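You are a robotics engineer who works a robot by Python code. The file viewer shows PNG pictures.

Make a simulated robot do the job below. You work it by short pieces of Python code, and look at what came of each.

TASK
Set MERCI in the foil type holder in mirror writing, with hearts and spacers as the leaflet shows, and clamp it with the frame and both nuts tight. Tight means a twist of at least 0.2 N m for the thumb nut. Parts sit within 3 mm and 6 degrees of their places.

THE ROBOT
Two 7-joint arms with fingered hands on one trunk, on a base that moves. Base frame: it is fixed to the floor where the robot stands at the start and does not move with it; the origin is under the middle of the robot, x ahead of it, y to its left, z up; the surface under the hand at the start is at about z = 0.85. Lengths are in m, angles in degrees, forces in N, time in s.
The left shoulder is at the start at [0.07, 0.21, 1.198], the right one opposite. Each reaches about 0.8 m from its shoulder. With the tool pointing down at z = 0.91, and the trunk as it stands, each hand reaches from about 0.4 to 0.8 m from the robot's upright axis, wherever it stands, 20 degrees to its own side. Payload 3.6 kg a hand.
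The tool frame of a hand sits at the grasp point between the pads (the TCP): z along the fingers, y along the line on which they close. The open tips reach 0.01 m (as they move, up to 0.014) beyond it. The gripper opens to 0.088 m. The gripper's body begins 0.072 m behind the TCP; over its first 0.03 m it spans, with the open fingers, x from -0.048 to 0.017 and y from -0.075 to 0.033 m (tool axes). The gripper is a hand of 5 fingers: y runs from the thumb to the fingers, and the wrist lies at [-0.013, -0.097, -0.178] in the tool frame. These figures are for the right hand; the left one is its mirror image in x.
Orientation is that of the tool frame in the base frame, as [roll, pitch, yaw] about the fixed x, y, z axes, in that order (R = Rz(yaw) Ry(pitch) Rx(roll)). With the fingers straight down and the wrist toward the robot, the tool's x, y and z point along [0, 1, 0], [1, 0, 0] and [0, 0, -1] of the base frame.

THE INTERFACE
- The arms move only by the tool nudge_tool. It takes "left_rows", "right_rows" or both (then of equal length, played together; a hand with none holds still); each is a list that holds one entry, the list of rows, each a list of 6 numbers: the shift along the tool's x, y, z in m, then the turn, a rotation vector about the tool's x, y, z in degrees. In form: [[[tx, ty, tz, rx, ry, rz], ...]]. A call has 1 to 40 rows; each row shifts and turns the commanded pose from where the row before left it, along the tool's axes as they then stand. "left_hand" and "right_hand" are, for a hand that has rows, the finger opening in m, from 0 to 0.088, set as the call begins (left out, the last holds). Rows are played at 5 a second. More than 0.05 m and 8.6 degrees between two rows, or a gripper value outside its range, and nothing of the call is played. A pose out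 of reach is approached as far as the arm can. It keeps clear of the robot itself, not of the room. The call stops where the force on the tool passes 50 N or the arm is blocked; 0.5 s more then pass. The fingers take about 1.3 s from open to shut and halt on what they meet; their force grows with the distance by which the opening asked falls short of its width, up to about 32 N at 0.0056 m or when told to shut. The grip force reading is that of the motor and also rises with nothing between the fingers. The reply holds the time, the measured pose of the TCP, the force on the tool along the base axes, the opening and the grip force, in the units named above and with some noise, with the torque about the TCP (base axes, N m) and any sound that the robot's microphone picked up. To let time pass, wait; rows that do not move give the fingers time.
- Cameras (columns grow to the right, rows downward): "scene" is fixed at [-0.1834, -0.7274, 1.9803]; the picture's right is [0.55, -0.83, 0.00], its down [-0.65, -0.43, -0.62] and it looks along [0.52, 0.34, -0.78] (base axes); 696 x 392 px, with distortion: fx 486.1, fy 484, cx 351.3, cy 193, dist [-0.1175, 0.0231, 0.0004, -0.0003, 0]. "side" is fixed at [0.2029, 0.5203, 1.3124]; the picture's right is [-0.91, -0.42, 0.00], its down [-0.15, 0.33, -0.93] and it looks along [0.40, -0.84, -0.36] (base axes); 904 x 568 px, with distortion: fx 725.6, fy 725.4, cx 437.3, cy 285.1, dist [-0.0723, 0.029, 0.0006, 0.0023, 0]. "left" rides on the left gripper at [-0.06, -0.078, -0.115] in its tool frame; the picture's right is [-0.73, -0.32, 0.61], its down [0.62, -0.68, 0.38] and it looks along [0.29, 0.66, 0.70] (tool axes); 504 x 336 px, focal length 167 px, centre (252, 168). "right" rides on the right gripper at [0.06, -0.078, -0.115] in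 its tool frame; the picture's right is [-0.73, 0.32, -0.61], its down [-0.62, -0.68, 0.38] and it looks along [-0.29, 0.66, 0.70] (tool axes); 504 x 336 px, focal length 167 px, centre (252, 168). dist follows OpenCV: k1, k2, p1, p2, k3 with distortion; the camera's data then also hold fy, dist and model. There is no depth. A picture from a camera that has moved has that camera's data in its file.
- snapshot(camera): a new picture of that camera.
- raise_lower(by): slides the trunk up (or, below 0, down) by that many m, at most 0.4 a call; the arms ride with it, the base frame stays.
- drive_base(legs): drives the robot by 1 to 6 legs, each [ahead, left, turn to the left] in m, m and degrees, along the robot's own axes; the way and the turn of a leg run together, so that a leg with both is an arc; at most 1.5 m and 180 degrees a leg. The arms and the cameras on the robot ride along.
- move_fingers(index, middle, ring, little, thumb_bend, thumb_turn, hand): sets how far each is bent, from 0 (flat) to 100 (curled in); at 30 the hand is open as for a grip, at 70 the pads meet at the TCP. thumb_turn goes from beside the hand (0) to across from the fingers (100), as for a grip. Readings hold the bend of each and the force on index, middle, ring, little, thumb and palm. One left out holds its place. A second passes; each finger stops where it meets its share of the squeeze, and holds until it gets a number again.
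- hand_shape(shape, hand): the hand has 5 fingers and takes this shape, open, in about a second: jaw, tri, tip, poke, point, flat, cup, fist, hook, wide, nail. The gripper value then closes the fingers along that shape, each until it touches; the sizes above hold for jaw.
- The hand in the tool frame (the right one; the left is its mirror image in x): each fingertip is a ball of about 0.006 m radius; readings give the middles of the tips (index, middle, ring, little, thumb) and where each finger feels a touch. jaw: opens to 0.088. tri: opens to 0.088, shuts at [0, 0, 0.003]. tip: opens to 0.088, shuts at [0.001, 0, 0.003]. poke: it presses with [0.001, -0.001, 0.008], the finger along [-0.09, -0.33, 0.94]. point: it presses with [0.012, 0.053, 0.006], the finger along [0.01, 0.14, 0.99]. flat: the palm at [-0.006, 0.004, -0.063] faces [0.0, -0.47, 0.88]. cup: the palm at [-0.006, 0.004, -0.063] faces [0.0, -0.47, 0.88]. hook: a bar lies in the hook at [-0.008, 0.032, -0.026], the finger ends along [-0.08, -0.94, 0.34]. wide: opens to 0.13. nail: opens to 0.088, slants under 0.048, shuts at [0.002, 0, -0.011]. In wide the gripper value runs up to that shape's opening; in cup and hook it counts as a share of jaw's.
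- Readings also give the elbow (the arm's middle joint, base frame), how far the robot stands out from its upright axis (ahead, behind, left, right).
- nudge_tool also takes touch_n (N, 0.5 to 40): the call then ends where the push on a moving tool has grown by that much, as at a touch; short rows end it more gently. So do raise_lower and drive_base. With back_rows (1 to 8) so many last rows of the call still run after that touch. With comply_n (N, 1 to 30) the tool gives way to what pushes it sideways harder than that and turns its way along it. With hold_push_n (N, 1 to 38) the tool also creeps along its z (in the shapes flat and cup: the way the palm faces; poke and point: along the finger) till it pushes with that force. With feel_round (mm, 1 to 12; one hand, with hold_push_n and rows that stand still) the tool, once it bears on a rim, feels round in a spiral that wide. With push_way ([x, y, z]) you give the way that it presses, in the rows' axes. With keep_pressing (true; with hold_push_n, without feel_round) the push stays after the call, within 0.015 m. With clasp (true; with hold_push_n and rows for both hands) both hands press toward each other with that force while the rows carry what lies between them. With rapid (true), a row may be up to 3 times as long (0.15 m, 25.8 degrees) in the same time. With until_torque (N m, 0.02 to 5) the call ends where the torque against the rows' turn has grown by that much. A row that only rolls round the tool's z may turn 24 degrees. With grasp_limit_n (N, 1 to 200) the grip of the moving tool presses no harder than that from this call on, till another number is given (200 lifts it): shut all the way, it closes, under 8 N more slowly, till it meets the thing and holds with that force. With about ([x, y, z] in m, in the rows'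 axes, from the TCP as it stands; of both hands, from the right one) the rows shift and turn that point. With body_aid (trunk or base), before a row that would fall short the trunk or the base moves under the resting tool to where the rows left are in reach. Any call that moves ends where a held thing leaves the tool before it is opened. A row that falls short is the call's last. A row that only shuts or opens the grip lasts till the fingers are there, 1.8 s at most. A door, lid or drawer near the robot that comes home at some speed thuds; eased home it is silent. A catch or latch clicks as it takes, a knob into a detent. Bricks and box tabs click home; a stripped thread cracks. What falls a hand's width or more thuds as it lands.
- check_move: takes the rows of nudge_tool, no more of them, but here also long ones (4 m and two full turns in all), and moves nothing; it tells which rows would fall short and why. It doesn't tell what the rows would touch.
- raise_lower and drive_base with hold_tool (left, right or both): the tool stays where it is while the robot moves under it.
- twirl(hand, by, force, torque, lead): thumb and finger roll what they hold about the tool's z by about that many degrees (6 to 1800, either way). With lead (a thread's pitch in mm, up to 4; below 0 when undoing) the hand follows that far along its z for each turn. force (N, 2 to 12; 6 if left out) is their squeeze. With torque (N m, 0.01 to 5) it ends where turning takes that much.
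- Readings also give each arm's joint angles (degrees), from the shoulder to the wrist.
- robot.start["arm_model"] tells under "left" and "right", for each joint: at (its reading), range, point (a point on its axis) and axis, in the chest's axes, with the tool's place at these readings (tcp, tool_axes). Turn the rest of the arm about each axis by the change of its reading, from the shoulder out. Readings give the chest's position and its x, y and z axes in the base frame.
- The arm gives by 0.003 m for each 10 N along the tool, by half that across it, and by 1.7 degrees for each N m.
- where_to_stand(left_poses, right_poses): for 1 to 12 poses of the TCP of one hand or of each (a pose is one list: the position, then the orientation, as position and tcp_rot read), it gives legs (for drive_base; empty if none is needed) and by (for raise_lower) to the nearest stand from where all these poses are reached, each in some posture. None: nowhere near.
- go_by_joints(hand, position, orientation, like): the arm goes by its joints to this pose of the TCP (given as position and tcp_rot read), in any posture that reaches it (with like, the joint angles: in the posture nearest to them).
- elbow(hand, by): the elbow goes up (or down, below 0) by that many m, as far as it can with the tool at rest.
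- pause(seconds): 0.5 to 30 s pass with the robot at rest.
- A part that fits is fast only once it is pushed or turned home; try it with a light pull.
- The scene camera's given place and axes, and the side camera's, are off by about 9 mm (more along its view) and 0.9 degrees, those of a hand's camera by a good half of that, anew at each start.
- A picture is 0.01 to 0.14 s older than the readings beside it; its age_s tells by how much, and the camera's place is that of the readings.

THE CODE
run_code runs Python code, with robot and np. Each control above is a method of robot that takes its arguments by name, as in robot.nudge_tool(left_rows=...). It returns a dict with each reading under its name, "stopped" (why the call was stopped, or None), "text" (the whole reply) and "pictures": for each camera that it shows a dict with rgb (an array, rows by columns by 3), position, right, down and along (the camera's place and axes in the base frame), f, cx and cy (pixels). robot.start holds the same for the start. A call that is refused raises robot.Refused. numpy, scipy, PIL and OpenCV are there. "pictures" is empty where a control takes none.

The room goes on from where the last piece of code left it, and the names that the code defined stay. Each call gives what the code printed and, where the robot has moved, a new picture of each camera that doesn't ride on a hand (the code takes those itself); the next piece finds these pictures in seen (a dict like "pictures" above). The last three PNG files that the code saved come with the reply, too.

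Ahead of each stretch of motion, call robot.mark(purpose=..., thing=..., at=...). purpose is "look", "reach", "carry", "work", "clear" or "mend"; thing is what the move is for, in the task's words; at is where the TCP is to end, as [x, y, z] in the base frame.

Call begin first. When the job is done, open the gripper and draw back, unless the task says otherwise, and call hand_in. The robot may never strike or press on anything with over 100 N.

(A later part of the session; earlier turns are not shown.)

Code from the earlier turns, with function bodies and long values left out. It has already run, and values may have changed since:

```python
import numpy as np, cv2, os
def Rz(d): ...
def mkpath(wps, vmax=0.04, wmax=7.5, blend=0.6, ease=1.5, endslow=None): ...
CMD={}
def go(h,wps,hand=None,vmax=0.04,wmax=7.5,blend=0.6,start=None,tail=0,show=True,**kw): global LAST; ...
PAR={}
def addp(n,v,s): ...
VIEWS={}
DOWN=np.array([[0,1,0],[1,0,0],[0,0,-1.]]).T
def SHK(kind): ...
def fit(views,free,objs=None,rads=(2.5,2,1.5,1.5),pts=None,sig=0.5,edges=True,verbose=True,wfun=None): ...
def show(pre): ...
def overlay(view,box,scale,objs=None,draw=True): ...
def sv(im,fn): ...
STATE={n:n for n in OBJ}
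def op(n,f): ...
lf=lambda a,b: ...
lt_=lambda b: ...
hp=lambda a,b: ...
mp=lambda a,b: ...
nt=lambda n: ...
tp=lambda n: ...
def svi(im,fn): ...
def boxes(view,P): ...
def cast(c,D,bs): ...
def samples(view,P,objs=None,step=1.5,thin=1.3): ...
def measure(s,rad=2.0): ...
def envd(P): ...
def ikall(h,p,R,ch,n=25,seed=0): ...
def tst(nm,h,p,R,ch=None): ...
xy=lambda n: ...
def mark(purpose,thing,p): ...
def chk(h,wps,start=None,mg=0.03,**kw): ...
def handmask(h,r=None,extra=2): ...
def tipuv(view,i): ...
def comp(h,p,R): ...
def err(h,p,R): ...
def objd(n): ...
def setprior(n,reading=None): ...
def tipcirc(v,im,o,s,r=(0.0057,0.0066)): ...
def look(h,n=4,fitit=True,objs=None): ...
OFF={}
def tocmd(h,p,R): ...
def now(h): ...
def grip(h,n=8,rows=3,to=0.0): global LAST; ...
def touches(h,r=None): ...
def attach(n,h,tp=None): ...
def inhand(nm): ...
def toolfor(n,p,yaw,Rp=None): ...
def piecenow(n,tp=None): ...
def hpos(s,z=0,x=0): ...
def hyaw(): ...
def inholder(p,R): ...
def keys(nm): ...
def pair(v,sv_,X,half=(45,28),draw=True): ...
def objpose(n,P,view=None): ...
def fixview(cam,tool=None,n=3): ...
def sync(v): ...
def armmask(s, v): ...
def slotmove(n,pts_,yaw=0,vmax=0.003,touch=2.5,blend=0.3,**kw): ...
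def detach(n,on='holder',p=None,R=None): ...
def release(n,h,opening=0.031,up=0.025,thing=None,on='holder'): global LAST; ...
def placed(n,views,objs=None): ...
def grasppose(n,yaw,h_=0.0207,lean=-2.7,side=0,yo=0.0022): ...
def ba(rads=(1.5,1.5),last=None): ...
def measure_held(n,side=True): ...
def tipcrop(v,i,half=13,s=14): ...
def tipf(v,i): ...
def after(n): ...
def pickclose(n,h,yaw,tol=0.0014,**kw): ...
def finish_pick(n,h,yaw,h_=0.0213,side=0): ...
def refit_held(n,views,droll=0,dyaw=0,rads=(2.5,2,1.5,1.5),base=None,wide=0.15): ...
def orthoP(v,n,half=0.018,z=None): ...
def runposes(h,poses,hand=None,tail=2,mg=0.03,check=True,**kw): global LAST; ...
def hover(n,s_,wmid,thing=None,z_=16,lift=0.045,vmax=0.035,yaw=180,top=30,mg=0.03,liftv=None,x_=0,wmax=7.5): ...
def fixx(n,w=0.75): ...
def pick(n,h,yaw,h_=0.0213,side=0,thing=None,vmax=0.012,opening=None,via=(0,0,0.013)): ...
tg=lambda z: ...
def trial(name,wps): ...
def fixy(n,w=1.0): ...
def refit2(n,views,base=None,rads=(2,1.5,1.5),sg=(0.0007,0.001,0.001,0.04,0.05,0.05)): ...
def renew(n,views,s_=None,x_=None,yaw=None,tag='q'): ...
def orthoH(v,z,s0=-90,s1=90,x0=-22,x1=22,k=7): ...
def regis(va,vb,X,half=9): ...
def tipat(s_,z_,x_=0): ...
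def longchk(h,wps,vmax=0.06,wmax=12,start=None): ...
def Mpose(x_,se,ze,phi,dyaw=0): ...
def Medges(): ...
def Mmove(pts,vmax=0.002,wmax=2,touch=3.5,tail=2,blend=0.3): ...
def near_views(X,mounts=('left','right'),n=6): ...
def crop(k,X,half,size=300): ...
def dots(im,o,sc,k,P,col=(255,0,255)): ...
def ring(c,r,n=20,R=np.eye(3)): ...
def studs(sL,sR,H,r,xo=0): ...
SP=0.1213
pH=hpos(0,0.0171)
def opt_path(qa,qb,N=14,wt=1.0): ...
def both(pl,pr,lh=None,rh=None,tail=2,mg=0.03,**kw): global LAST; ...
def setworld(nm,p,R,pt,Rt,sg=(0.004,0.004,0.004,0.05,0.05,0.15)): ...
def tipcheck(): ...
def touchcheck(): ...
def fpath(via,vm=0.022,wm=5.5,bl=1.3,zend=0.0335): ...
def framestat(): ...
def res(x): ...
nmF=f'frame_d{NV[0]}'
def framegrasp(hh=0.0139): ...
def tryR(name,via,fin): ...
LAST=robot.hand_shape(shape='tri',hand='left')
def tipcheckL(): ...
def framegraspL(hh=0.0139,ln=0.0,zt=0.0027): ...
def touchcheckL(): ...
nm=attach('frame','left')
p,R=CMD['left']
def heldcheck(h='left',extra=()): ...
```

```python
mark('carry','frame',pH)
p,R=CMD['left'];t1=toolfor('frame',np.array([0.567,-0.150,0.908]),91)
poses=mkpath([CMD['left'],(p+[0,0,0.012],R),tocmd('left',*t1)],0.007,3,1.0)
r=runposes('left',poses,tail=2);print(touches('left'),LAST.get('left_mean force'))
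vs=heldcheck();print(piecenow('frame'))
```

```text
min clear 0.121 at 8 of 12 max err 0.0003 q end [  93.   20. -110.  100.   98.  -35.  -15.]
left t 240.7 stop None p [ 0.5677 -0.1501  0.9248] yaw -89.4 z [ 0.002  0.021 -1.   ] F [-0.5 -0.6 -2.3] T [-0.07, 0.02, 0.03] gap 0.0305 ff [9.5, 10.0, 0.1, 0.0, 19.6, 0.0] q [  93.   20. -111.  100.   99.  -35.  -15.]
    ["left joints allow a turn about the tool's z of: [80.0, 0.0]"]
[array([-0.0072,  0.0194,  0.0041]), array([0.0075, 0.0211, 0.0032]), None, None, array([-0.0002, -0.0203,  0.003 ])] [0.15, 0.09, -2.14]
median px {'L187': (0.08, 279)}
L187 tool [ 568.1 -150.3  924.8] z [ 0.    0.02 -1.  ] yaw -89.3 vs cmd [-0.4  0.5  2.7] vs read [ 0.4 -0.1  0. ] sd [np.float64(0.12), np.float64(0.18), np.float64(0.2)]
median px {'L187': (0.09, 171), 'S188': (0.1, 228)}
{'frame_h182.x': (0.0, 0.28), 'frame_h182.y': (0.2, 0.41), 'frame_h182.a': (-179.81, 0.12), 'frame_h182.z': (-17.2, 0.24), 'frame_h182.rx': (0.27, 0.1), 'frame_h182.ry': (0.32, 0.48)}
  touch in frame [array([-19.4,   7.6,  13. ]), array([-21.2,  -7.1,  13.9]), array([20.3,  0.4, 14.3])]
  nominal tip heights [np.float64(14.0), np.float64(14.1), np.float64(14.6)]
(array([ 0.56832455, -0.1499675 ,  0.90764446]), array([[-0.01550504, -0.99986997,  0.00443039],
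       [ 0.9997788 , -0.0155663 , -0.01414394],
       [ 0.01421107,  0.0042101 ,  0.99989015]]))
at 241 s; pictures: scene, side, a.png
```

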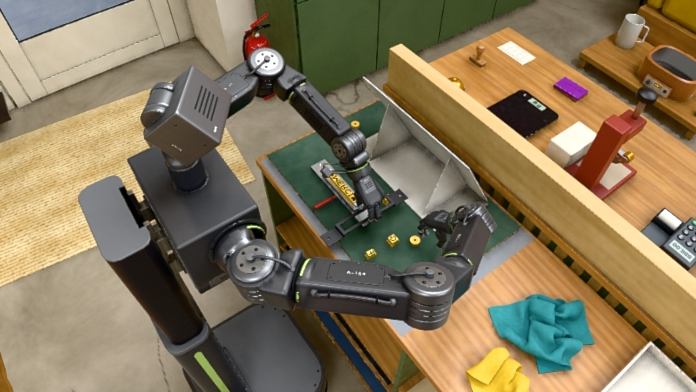

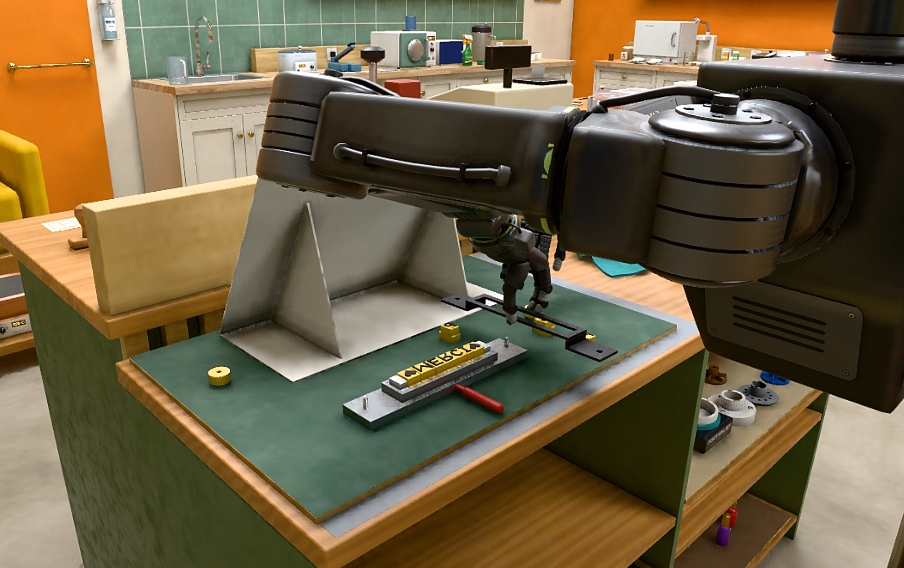

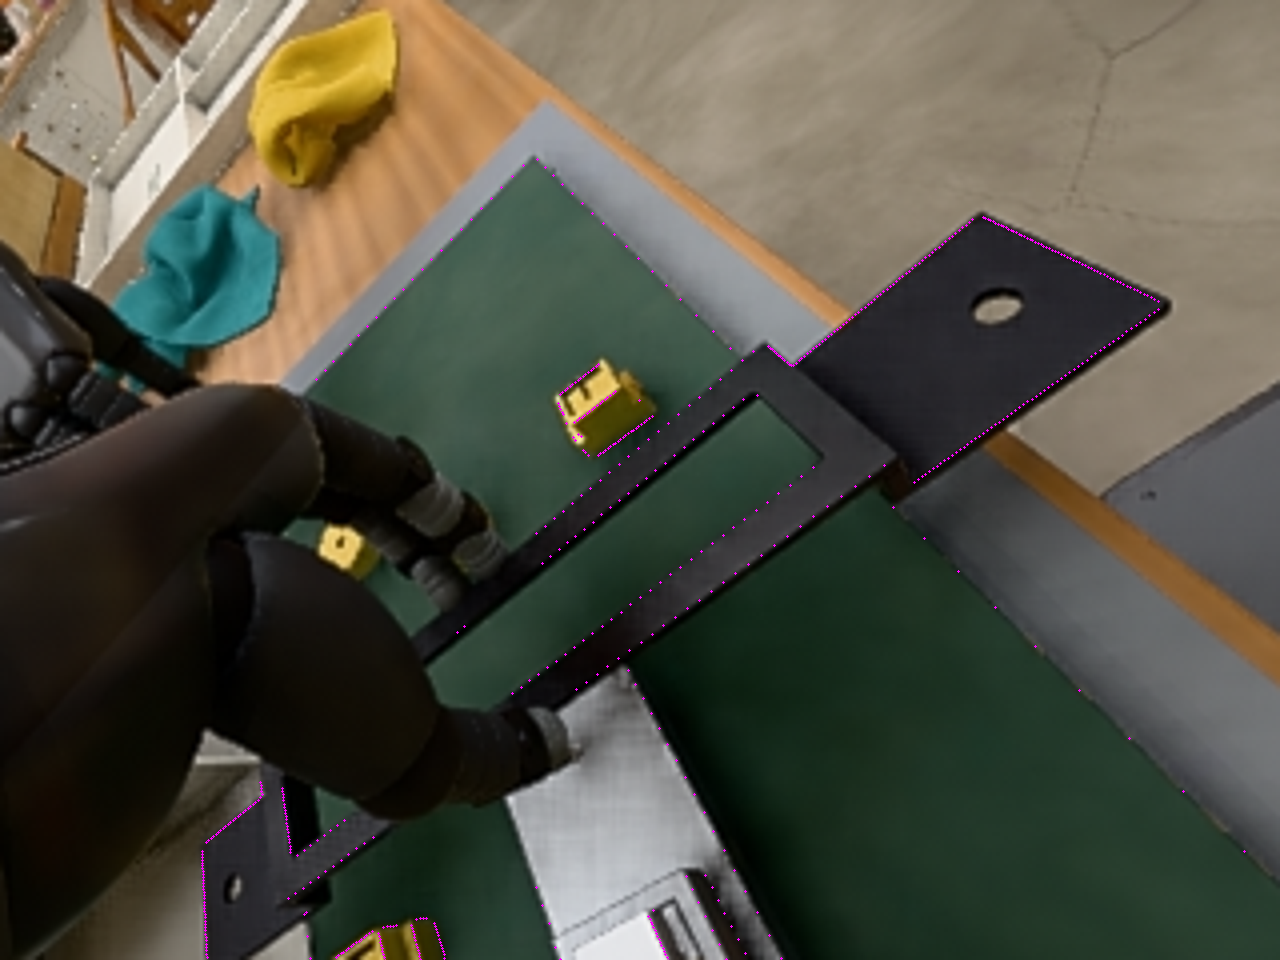

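```python
Y180=hyaw()+180
pt,Rt,(pc,Rc)=OFF['left'];OFF['left']=(pc+np.array([-0.0003,0.0,0.0022]),Rt,(pc,Rc))
a1=toolfor('frame',np.array([0.575,-0.085,0.911]),135);a2=toolfor('frame',hpos(0,0.036),Y180);tgt=toolfor('frame',hpos(0,0.0195),Y180)
poses=mkpath([CMD['left'],tocmd('left',*a1),tocmd('left',*a2)],0.02,6.5,1.1)
poses+=mkpath([poses[-1],tocmd('left',*tgt)],0.006,3,0.4)
mark('carry','frame',toolfor('frame',hpos(0,0),Y180)[0])
r=runposes('left',poses,tail=1);print(touches('left'),LAST.get('left_mean force'))
def framestat():
    p,R=piecenow('frame');o=hpos(0);A=Rz(hyaw());sg=np.sign((A.T@R)[1,1])
    print('  holes (x,s,z): left',((A.T@(p+R@np.array([0,sg*SP,0])-o))*1000-[0,SP*1000,0]).round(1),'right',((A.T@(p+R@np.array([0,-sg*SP,0])-o))*1000+[0,SP*1000,0]).round(1),inholder(p,R))
def holepics(views,fn='b.png'):
    rows=[]
    for k in views:
        ims=[]
        for sg in (1,-1):
            p,R=objpose(STATE['frame'],PAR,k) if False else piecenow('frame');s2=sg*np.sign(R[1,1])
            X=p+R@np.array([0,s2*SP,0.003]);im,o,sc=crop(k,(X+hpos(sg*SP,0.01))/2,22,400);im=np.clip(255*(im/255.)**0.6,0,255).astype(np.uint8)
            dots(im,o,sc,k,ring(X,0.004,R=R));dots(im,o,sc,k,ring(hpos(sg*SP,0.0138),0.003),(0,255,255));ims.append(im)
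        rows.append(np.vstack(ims))
    svi(np.hstack(rows),fn)
if r is not None and r['stopped'] is None:
    vs=heldcheck();framestat();vr=look('right');holepics(list(vs)+[vr])
```

```text
min clear 0.112 at 20 of 21 max err 0.0003 q end [  87.   33. -110.  123.   38.  -79.  102.]
left t 245.3 stop None p [ 0.5857 -0.0173  0.9093] yaw -0.7 z [-0.002  0.004 -1.   ] F [ 0.4  0.5 -2.3] T [0.04, 0.03, -0.01] gap 0.0299 ff [8.2, 8.4, 0.1, 0.0, 16.6, 0.0] q [  98.   29. -121.  124.   41.  -72.  110.]
    ["left joints allow a turn about the tool's z of: [60.0, -110.0]"]
[array([-0.007 ,  0.0192,  0.0025]), array([0.0068, 0.0188, 0.0036]), None, None, array([ 0.0002, -0.0211,  0.0028])] None
median px {'L189': (0.11, 351)}
L189 tool [586.1 -17.1 910.1] z [ 0.     0.005 -1.   ] yaw -0.7 vs cmd [-0.7  0.3  3. ] vs read [0.4 0.2 0.8] sd [np.float64(0.12), np.float64(0.19), np.float64(0.16)]
median px {'L189': (0.08, 208), 'S190': (0.08, 231)}
{'frame_h182.x': (-0.9, 0.3), 'frame_h182.y': (-0.5, 0.24), 'frame_h182.a': (-179.73, 0.12), 'frame_h182.z': (-17.2, 0.24), 'frame_h182.rx': (1.89, 0.12), 'frame_h182.ry': (0.09, 0.54)}
  touch in frame [array([-20.1,   7.1,  14.5]), array([-19.7,  -6.8,  13.8]), array([20.2, -0.3, 14.5])]
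  nominal tip heights [np.float64(14.0), np.float64(14.5), np.float64(14.6)]
  holes (x,s,z): left [-1.3 -0.5 16.8] right [-1.3 -0.4 23.7] x -1.3 s -0.5 z 20.3 yaw -180.0 up [-0.1  1.6]
Traceback (most recent call last):
  File "code142", line 23, in <module>
    vs=heldcheck();framestat();vr=look('right');holepics(list(vs)+[vr])
                                  ~~~~^^^^^^^^^
  File "code29", line 8, in look
    fit([nm],[f'v.{nm}.{k}' for k in range(6)],objs=objs or [o for o in STATE.values() if not OBJ[o]['held']],rads=(3,2,1.5))
    ~~~^^^^^^^^^^^^^^^^^^^^^^^^^^^^^^^^^^^^^^^^^^^^^^^^^^^^^^^^^^^^^^^^^^^^^^^^^^^^^^^^^^^^^^^^^^^^^^^^^^^^^^^^^^^^^^^^^^^^^^
TypeError: 'NoneType' object is not subscriptable
at 245 s; pictures: scene, side, a.png
```

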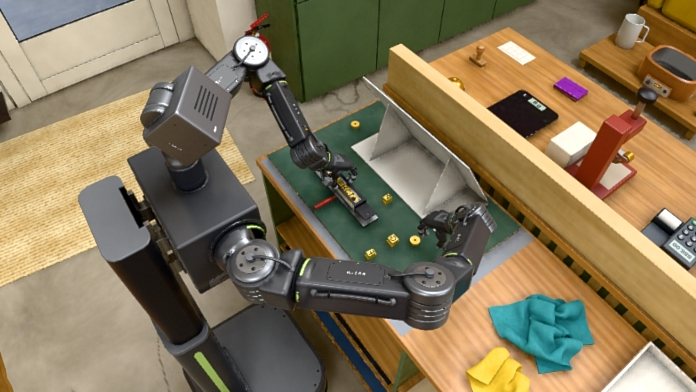

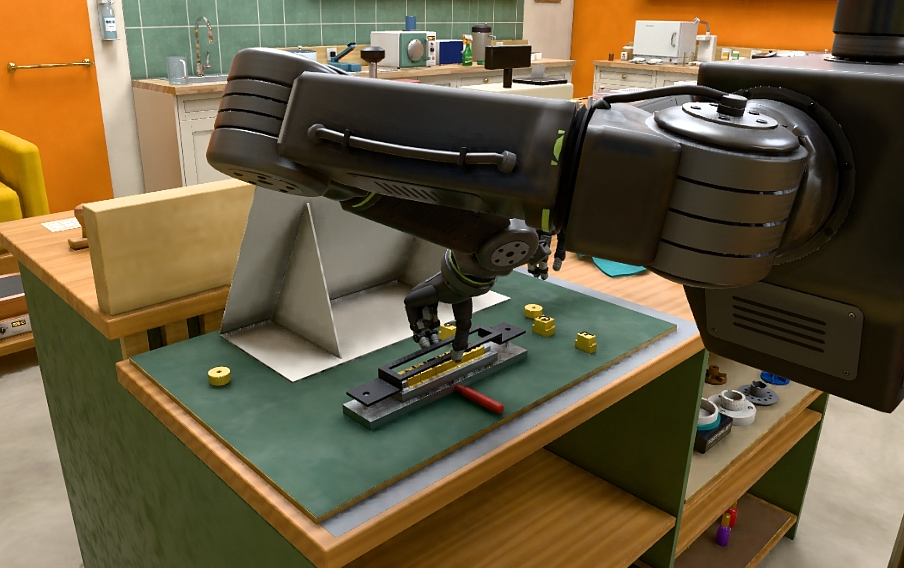

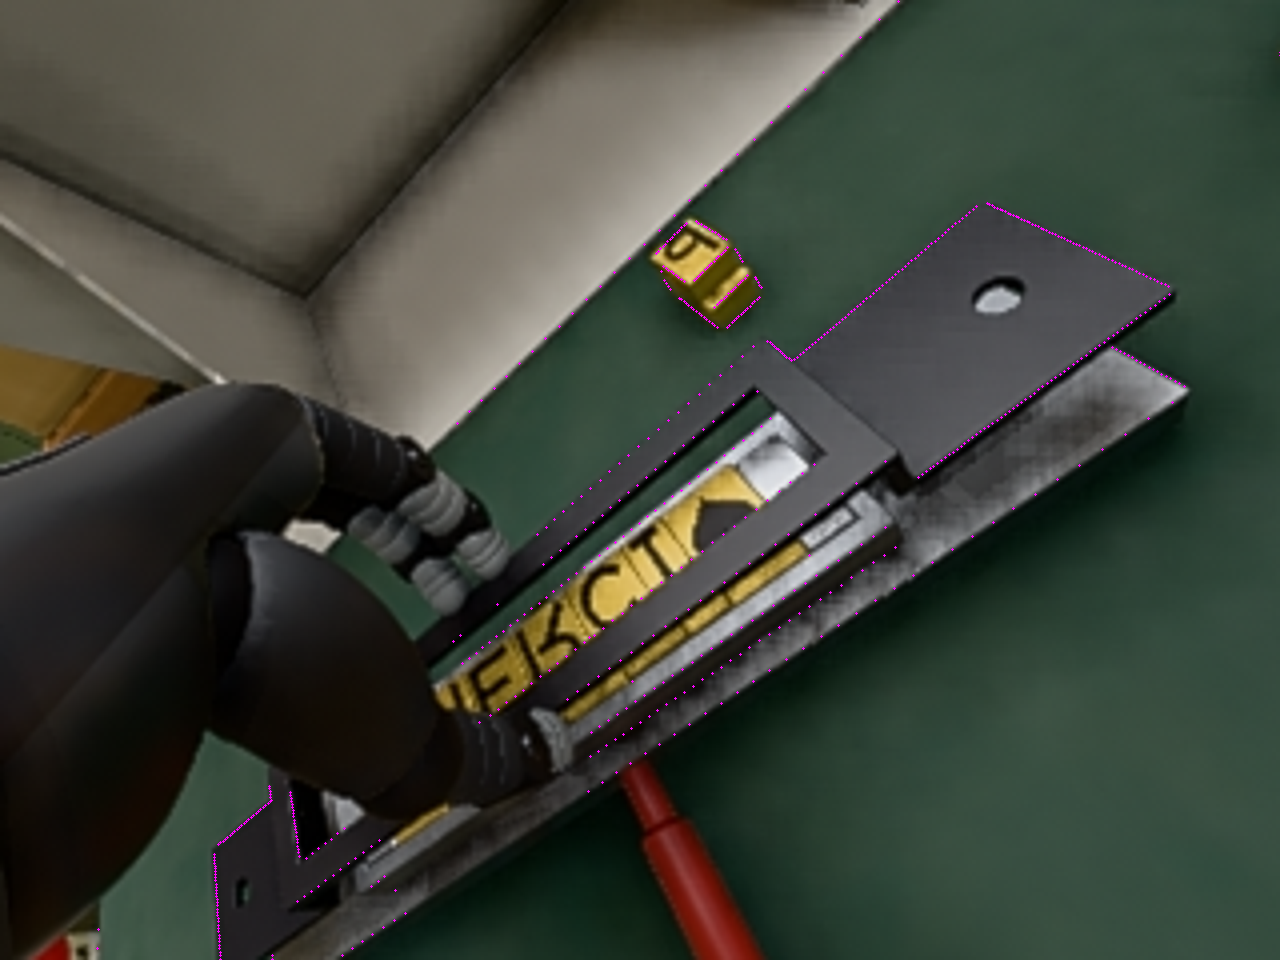

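```python
for k in [k for k in VIEWS if k[0]=='R' and VIEWS[k]['state'].get('frame')==STATE['frame']]:
    del VIEWS[k];print('dropped view',k)
def fmove(pts,vmax=0.002,wmax=1.0,touch=3,tail=1):
    r=go('left',[tocmd('left',*toolfor('frame',hpos(s_/1000,z_/1000,x_/1000),Y180+dy)) for x_,s_,z_,dy in pts],vmax=vmax,wmax=wmax,blend=0.3,tail=tail,touch_n=touch)
    print('   touch',touches('left'),'grip',LAST['left_grasp_force']);return r
r=fmove([(-0.1,-0.1,16.0,0)])
vs=heldcheck();framestat();holepics(list(vs))
```

```text
dropped view R191
left t 246.3 stop None p [ 0.5885 -0.0171  0.9041] yaw -0.7 z [-0.001  0.028 -1.   ] F [ 1.2  0.3 -2.2] T [-0.04, 0.0, 0.03] gap 0.0299 ff [8.0, 8.5, 0.1, 0.0, 16.6, 0.0] q [  97.   28. -121.  123.   41.  -73.  109.]
    ["left joints allow a turn about the tool's z of: [60.0, -110.0]"]
   touch [array([-0.0068,  0.02  ,  0.0026]), array([0.0069, 0.0182, 0.004 ]), None, None, array([ 0.0001, -0.0213,  0.0026])] grip 17.6
median px {'L192': (0.12, 323)}
L192 tool [587.7 -17.5 905.1] z [ 0.002  0.027 -1.   ] yaw -0.7 vs cmd [-0.3 -0.   2.3] vs read [-0.8 -0.4  1. ] sd [np.float64(0.12), np.float64(0.18), np.float64(0.17)]
median px {'L192': (0.07, 214), 'S193': (0.1, 234)}
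{'frame_h182.x': (-0.7, 0.3), 'frame_h182.y': (-0.6, 0.25), 'frame_h182.a': (-179.74, 0.12), 'frame_h182.z': (-17.5, 0.24), 'frame_h182.rx': (1.92, 0.13), 'frame_h182.ry': (0.2, 0.53)}
  touch in frame [array([-20.7,   6.7,  14.6]), array([-19. ,  -7. ,  13.7]), array([20.6, -0.3, 15. ])]
  nominal tip heights [np.float64(14.2), np.float64(14.7), np.float64(14.9)]
  holes (x,s,z): left [ 0.6 -0.6 14.3] right [ 0.6 -0.6 15.8] x 0.6 s -0.6 z 15.1 yaw -180.0 up [-0.3  0.4]
at 246 s; pictures: scene, side, a.png, b.png
```

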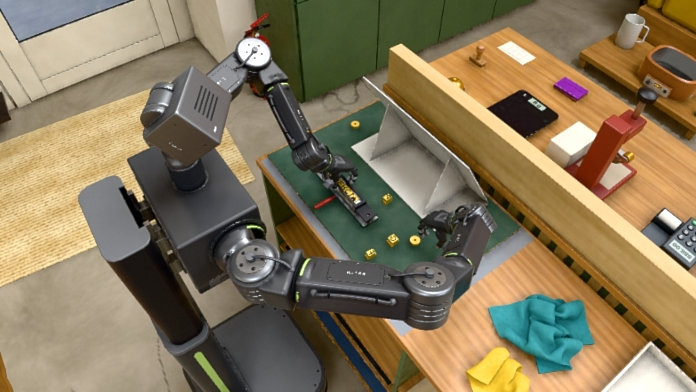

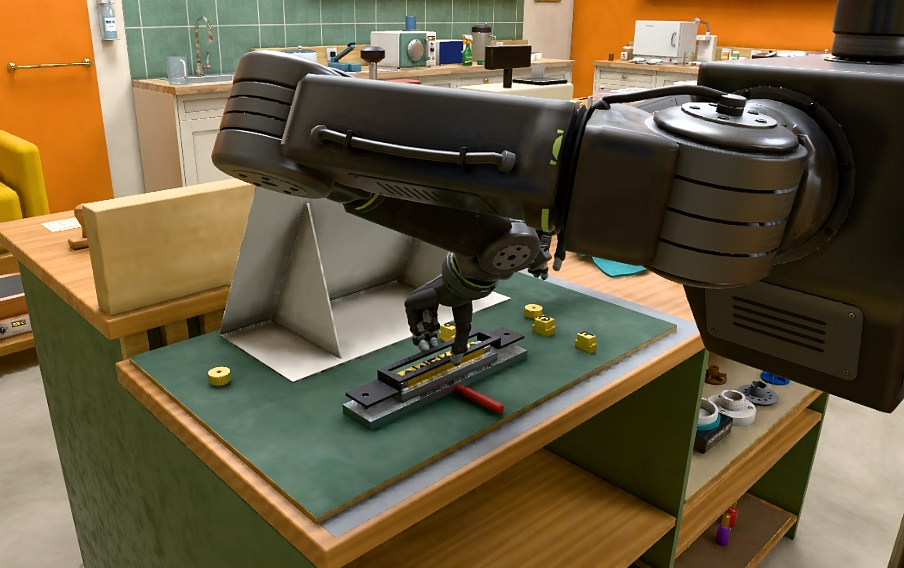

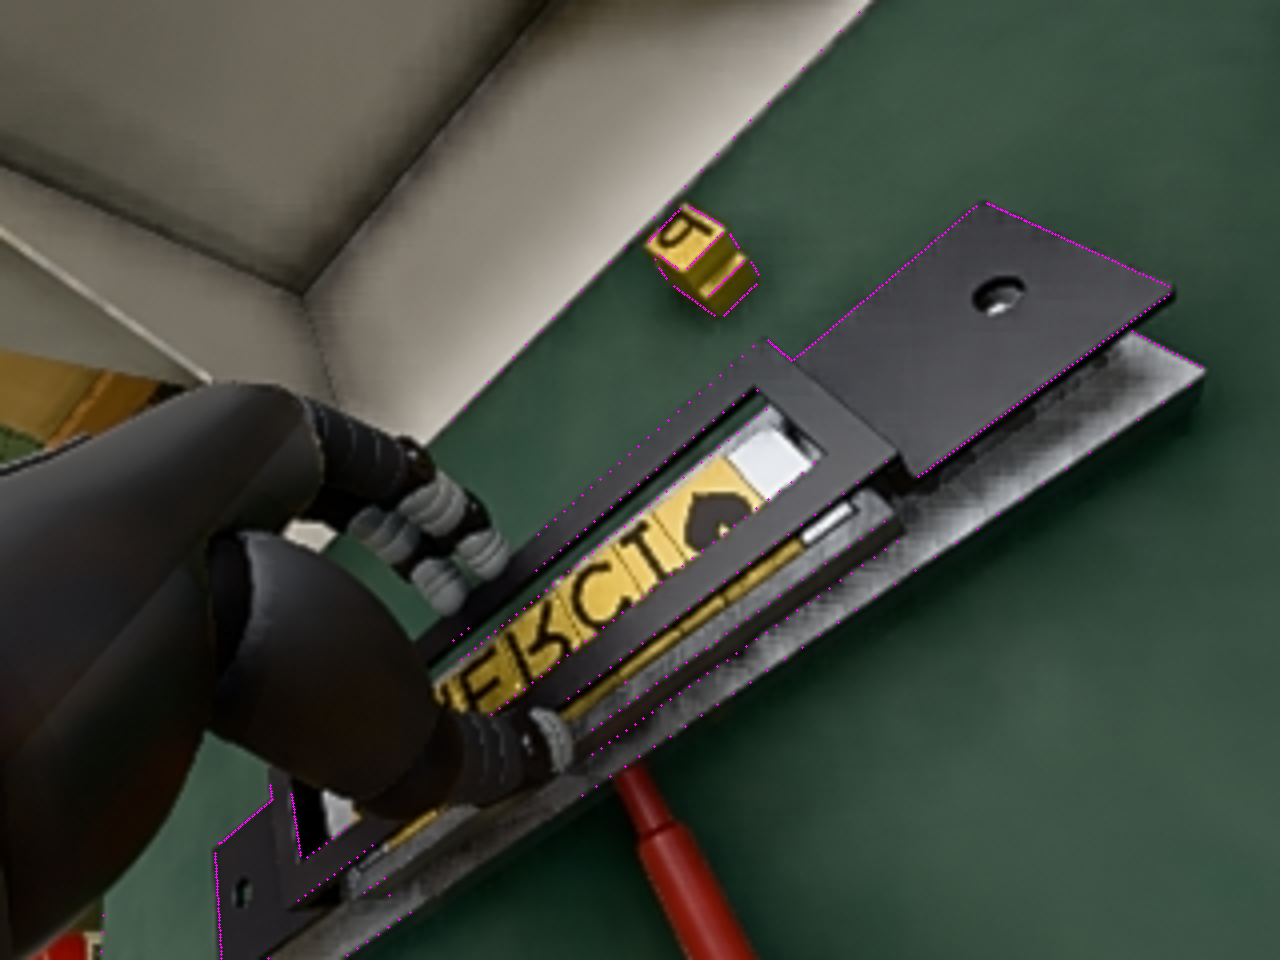

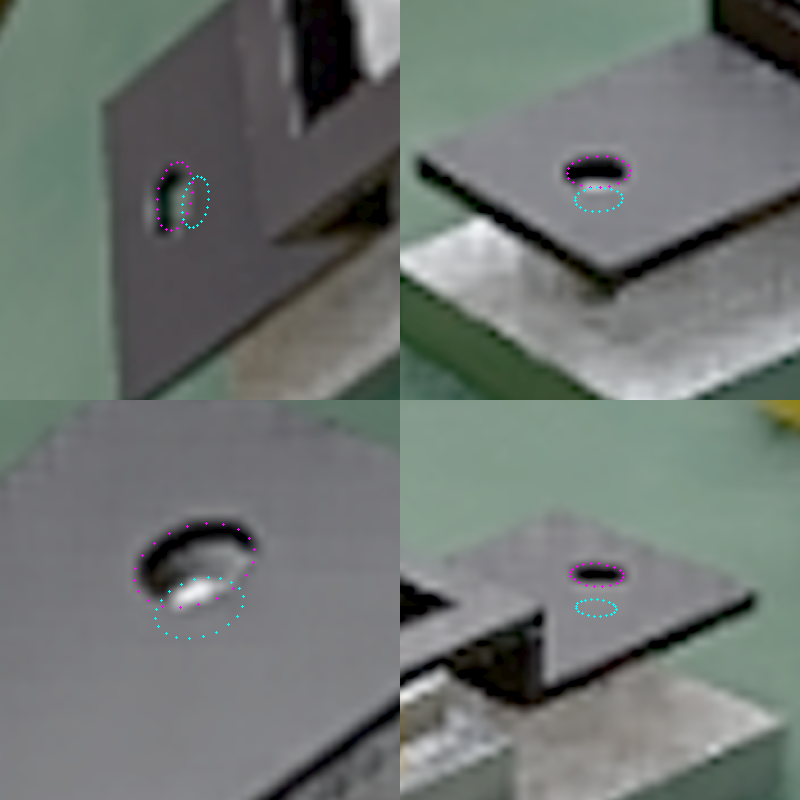

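```python
r=fmove([(0.45,-0.3,13.5,0),(0.4,-0.3,9.5,0)],vmax=0.0018,touch=2.5)
vs=heldcheck();framestat();holepics(list(vs))
```

```text
left t 247.4 stop None p [ 0.5875 -0.0173  0.8995] yaw -0.7 z [-0.008  0.035 -0.999] F [-0.5 -0.8 -0.9] T [0.0, 0.02, 0.02] gap 0.0299 ff [8.2, 8.4, 0.1, 0.0, 16.6, 0.0] q [  97.   28. -122.  122.   41.  -73.  109.]
    ["left joints allow a turn about the tool's z of: [60.0, -100.0]"]
   touch [array([-0.0071,  0.0204,  0.0029]), array([0.0069, 0.0189, 0.0043]), None, None, array([ 0.0006, -0.0211,  0.0025])] grip 17.1
median px {'L194': (0.13, 276)}
L194 tool [587.6 -17.2 899.2] z [-0.006  0.033 -0.999] yaw -0.7 vs cmd [-0.3  0.1  2. ] vs read [ 0.1  0.1 -0.3] sd [np.float64(0.12), np.float64(0.15), np.float64(0.12)]
median px {'L194': (0.08, 217), 'S195': (0.1, 240)}
{'frame_h182.x': (-0.8, 0.3), 'frame_h182.y': (-0.6, 0.26), 'frame_h182.a': (-179.71, 0.12), 'frame_h182.z': (-17.3, 0.24), 'frame_h182.rx': (2.24, 0.13), 'frame_h182.ry': (0.37, 0.54)}
  touch in frame [array([-21.2,   7.2,  14. ]), array([-19.8,  -6.9,  13.2]), array([20.2, -0.7, 15. ])]
  nominal tip heights [np.float64(13.9), np.float64(14.5), np.float64(14.7)]
  holes (x,s,z): left [ 0.2 -0.1  8.7] right [ 0.3 -0.1 10. ] x 0.2 s -0.1 z 9.4 yaw -180.0 up [0.  0.3]
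at 247 s; pictures: scene, side, a.png, b.png
```

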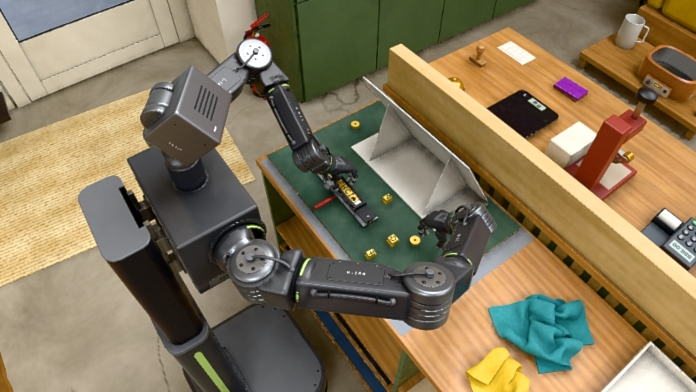

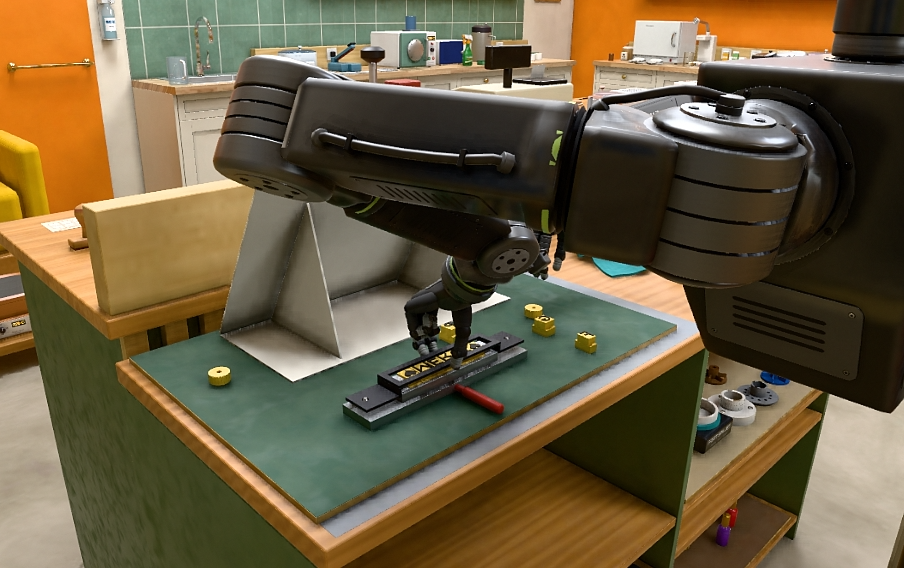

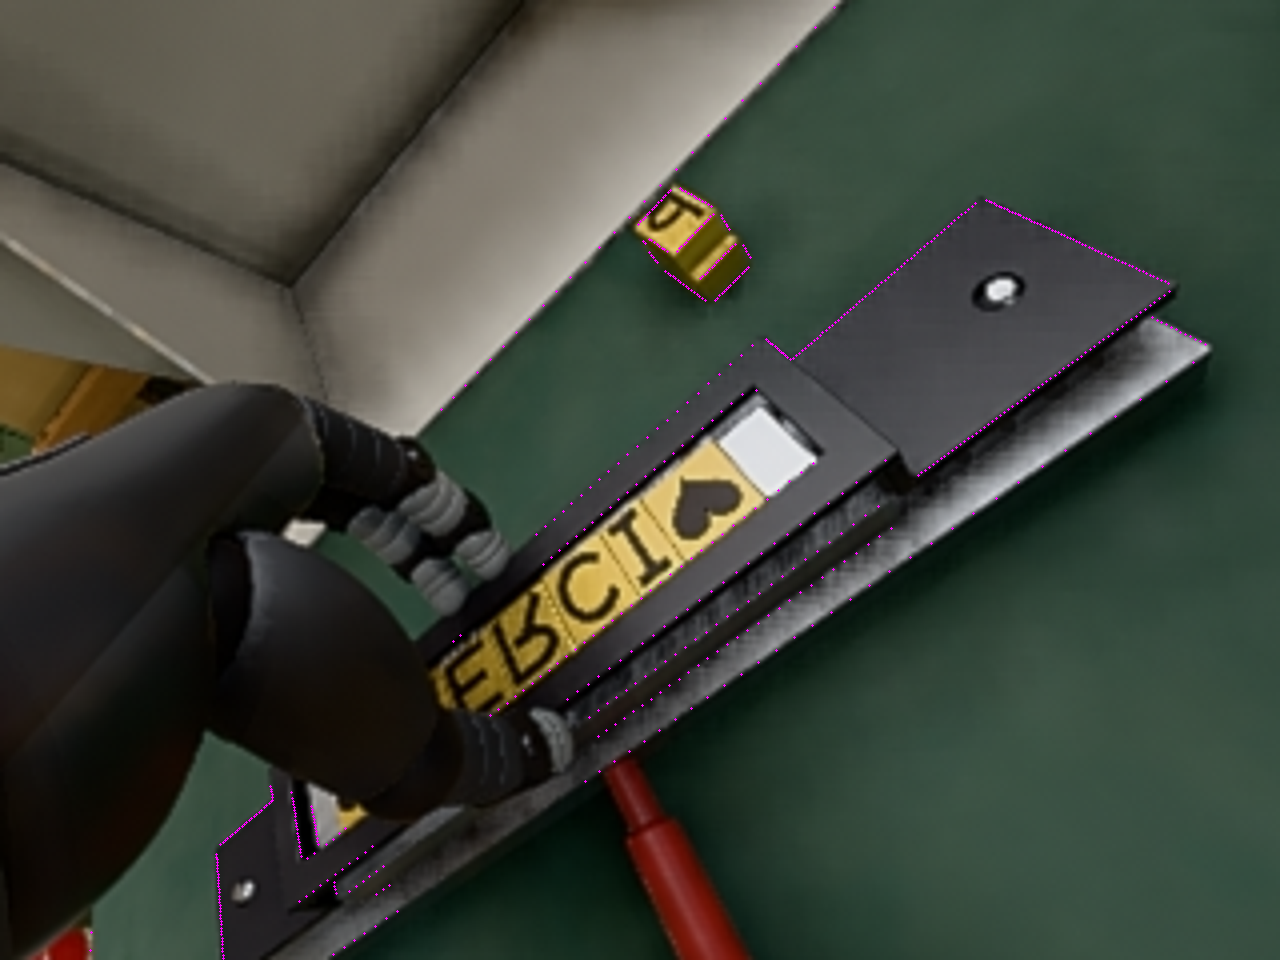

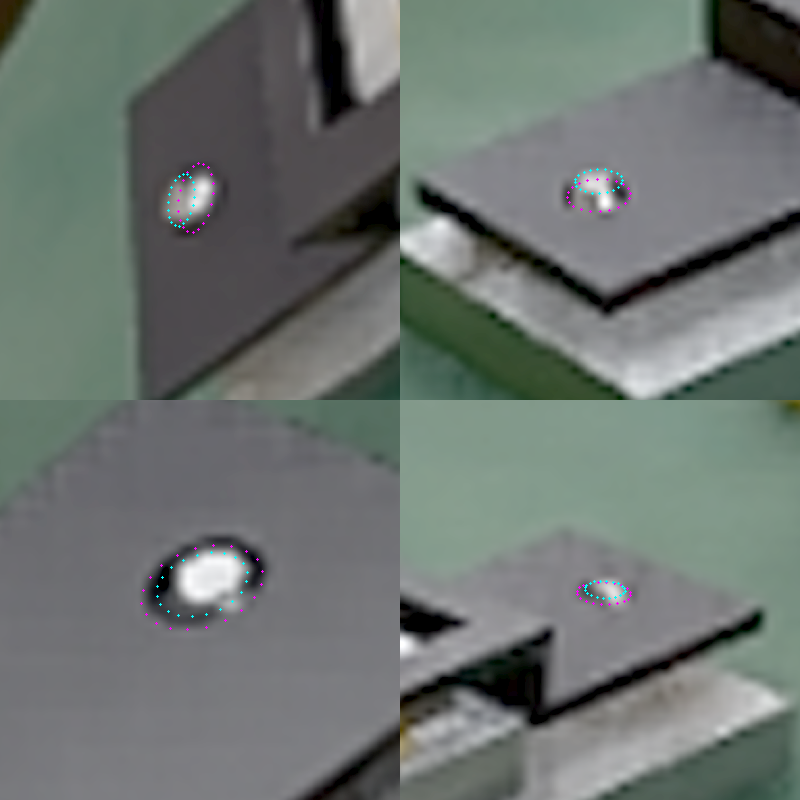

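```python
r=fmove([(0.25,-0.1,6,0),(0.2,-0.1,0.3,0)],vmax=0.0018,touch=4.5)
vs=heldcheck();framestat();holepics(list(vs))
```

```text
left t 249.0 stop None p [ 0.5868 -0.017   0.8905] yaw -0.6 z [-0.003  0.042 -0.999] F [-0.7 -0.2 -1.9] T [-0.03, -0.02, 0.0] gap 0.0299 ff [7.9, 8.5, 0.0, 0.0, 16.8, 0.0] q [  95.   27. -122.  122.   39.  -73.  110.]
    ["left joints allow a turn about the tool's z of: [60.0, -100.0]"]
   touch [array([-0.0063,  0.0207,  0.003 ]), array([0.0067, 0.0192, 0.0052]), None, None, array([-0.0002, -0.0205,  0.0027])] grip 17.3
median px {'L196': (0.13, 338)}
L196 tool [587.2 -17.5 890.6] z [-0.001  0.041 -0.999] yaw -0.6 vs cmd [-0.7 -0.1  2.4] vs read [ 0.4 -0.5  0.1] sd [np.float64(0.09), np.float64(0.14), np.float64(0.11)]
median px {'L196': (0.06, 187), 'S197': (0.08, 142)}
{'frame_h182.x': (-0.7, 0.25), 'frame_h182.y': (-0.7, 0.24), 'frame_h182.a': (-179.69, 0.1), 'frame_h182.z': (-17.3, 0.25), 'frame_h182.rx': (2.52, 0.1), 'frame_h182.ry': (0.83, 0.34)}
  touch in frame [array([-21.5,   6.4,  13.7]), array([-20.1,  -6.7,  12.1]), array([19.6,  0.1, 14.9])]
  nominal tip heights [np.float64(13.7), np.float64(14.3), np.float64(14.9)]
  holes (x,s,z): left [-0.2 -0.4  0.4] right [ 0.2 -0.4  1.1] x -0.0 s -0.4 z 0.7 yaw -179.9 up [-0.7  0.2]
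at 249 s; pictures: scene, side, a.png, b.png
```

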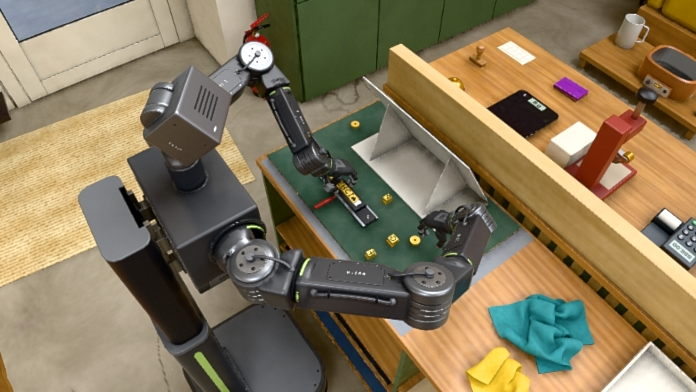

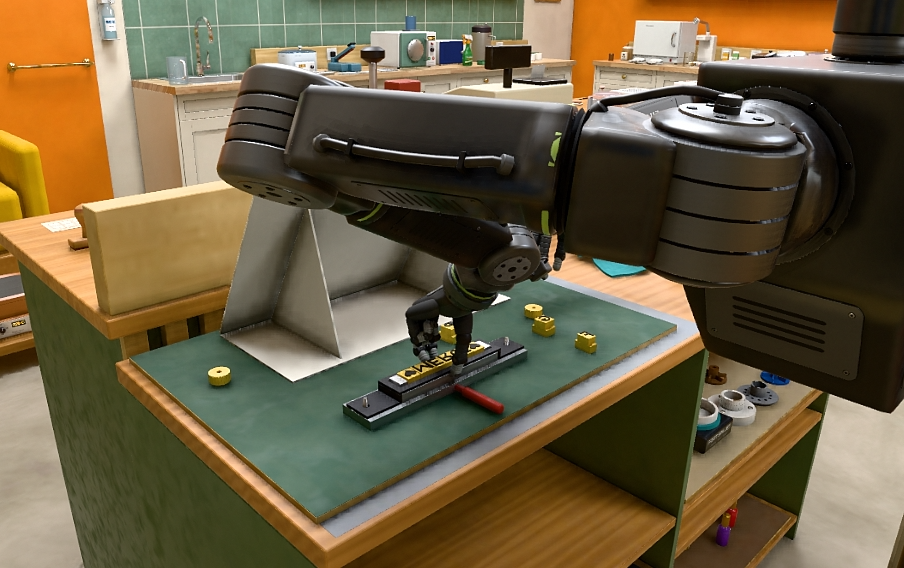

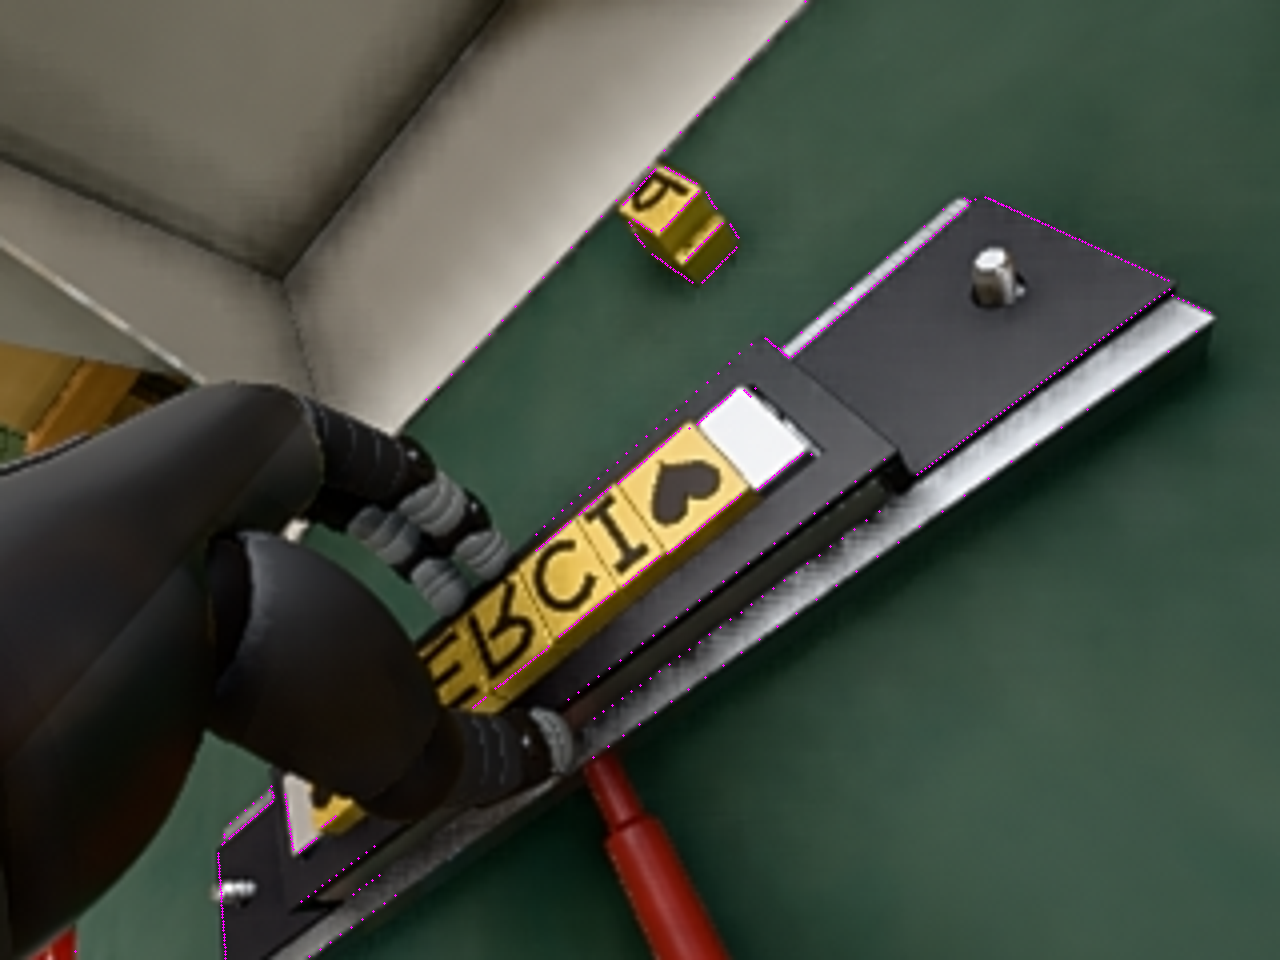

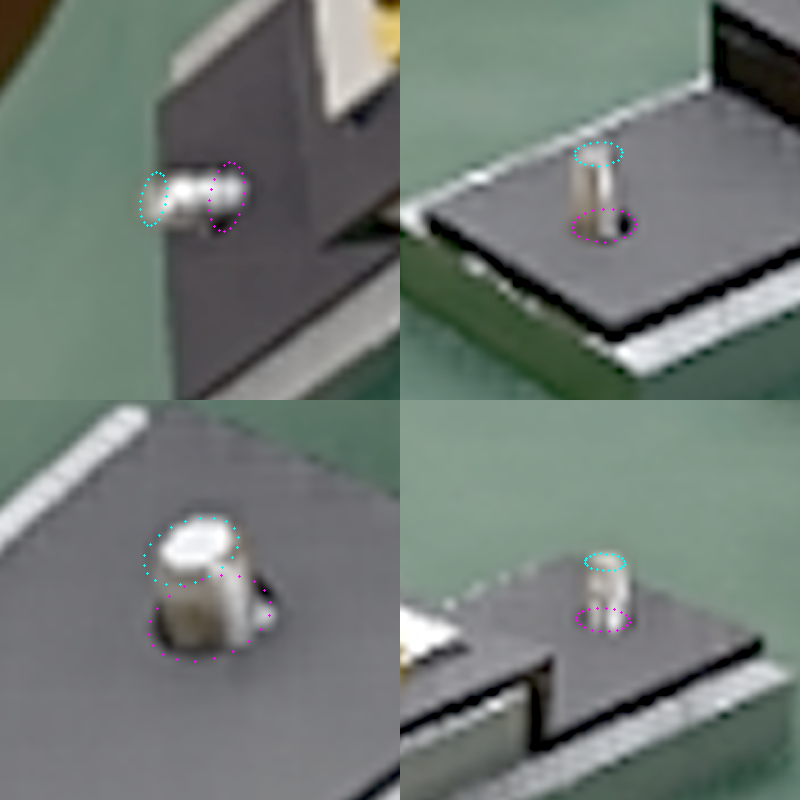

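```python
nmF=detach('frame','holder');p,R=CMD['left'];mark('clear','frame',now('left')[0]+[0,0,0.032])
poses=[(p,R)]*2+mkpath([CMD['left'],(p+[0,0.002,0.034],R)],0.014,5,0.4)
r=runposes('left',poses,hand=0.05,tail=1)
v=look('left');s=fixview('side',{'left':v});armmask(s,v)
print(keys(nmF));addp(nmF+'.z',0,0.001)
fit([v,s],keys(nmF),objs=[nmF],rads=(2,1.5,1.5));show(nmF);print(inholder(*objpose(nmF,PAR)))
svi(overlay(s,(330,310,550,440),6,draw=False),'a.png');svi(overlay(v,(130,40,450,280),4),'b.png')
```

```text
min clear 0.106 at 0 of 6 max err 0.0002 q end [  99.   28. -120.  123.   45.  -74.  107.]
left t 251.6 stop None p [ 0.5871 -0.0147  0.924 ] yaw -0.6 z [-0.003  0.042 -0.999] F [-0.1  0.2  1.2] T [0.01, 0.0, -0.01] gap 0.052 ff [0.0, 0.1, 0.0, 0.0, 0.1, 0.0] q [ 100.   29. -120.  124.   44.  -74.  108.]
    ["left joints allow a turn about the tool's z of: [60.0, -110.0]"]
median px {'L199': (0.14, 528)}
L199 tool [587.5 -14.5 924.2] z [-0.003  0.04  -0.999] yaw -0.7 vs cmd [-0.3  0.9  2. ] vs read [0.5 0.1 0.2] sd [np.float64(0.09), np.float64(0.15), np.float64(0.15)]
['frame_p198.x', 'frame_p198.y', 'frame_p198.a']
median px {'L199': (0.18, 108), 'S200': (0.09, 178)}
{'frame_p198.x': (586.9, 0.32), 'frame_p198.y': (-17.8, 0.23), 'frame_p198.a': (179.82, 0.09), 'frame_p198.z': (-0.0, 0.3)}
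x 0.4 s -0.7 z -0.0 yaw -179.8 up [0. 0.]
at 252 s; pictures: scene, side, a.png, b.png
```

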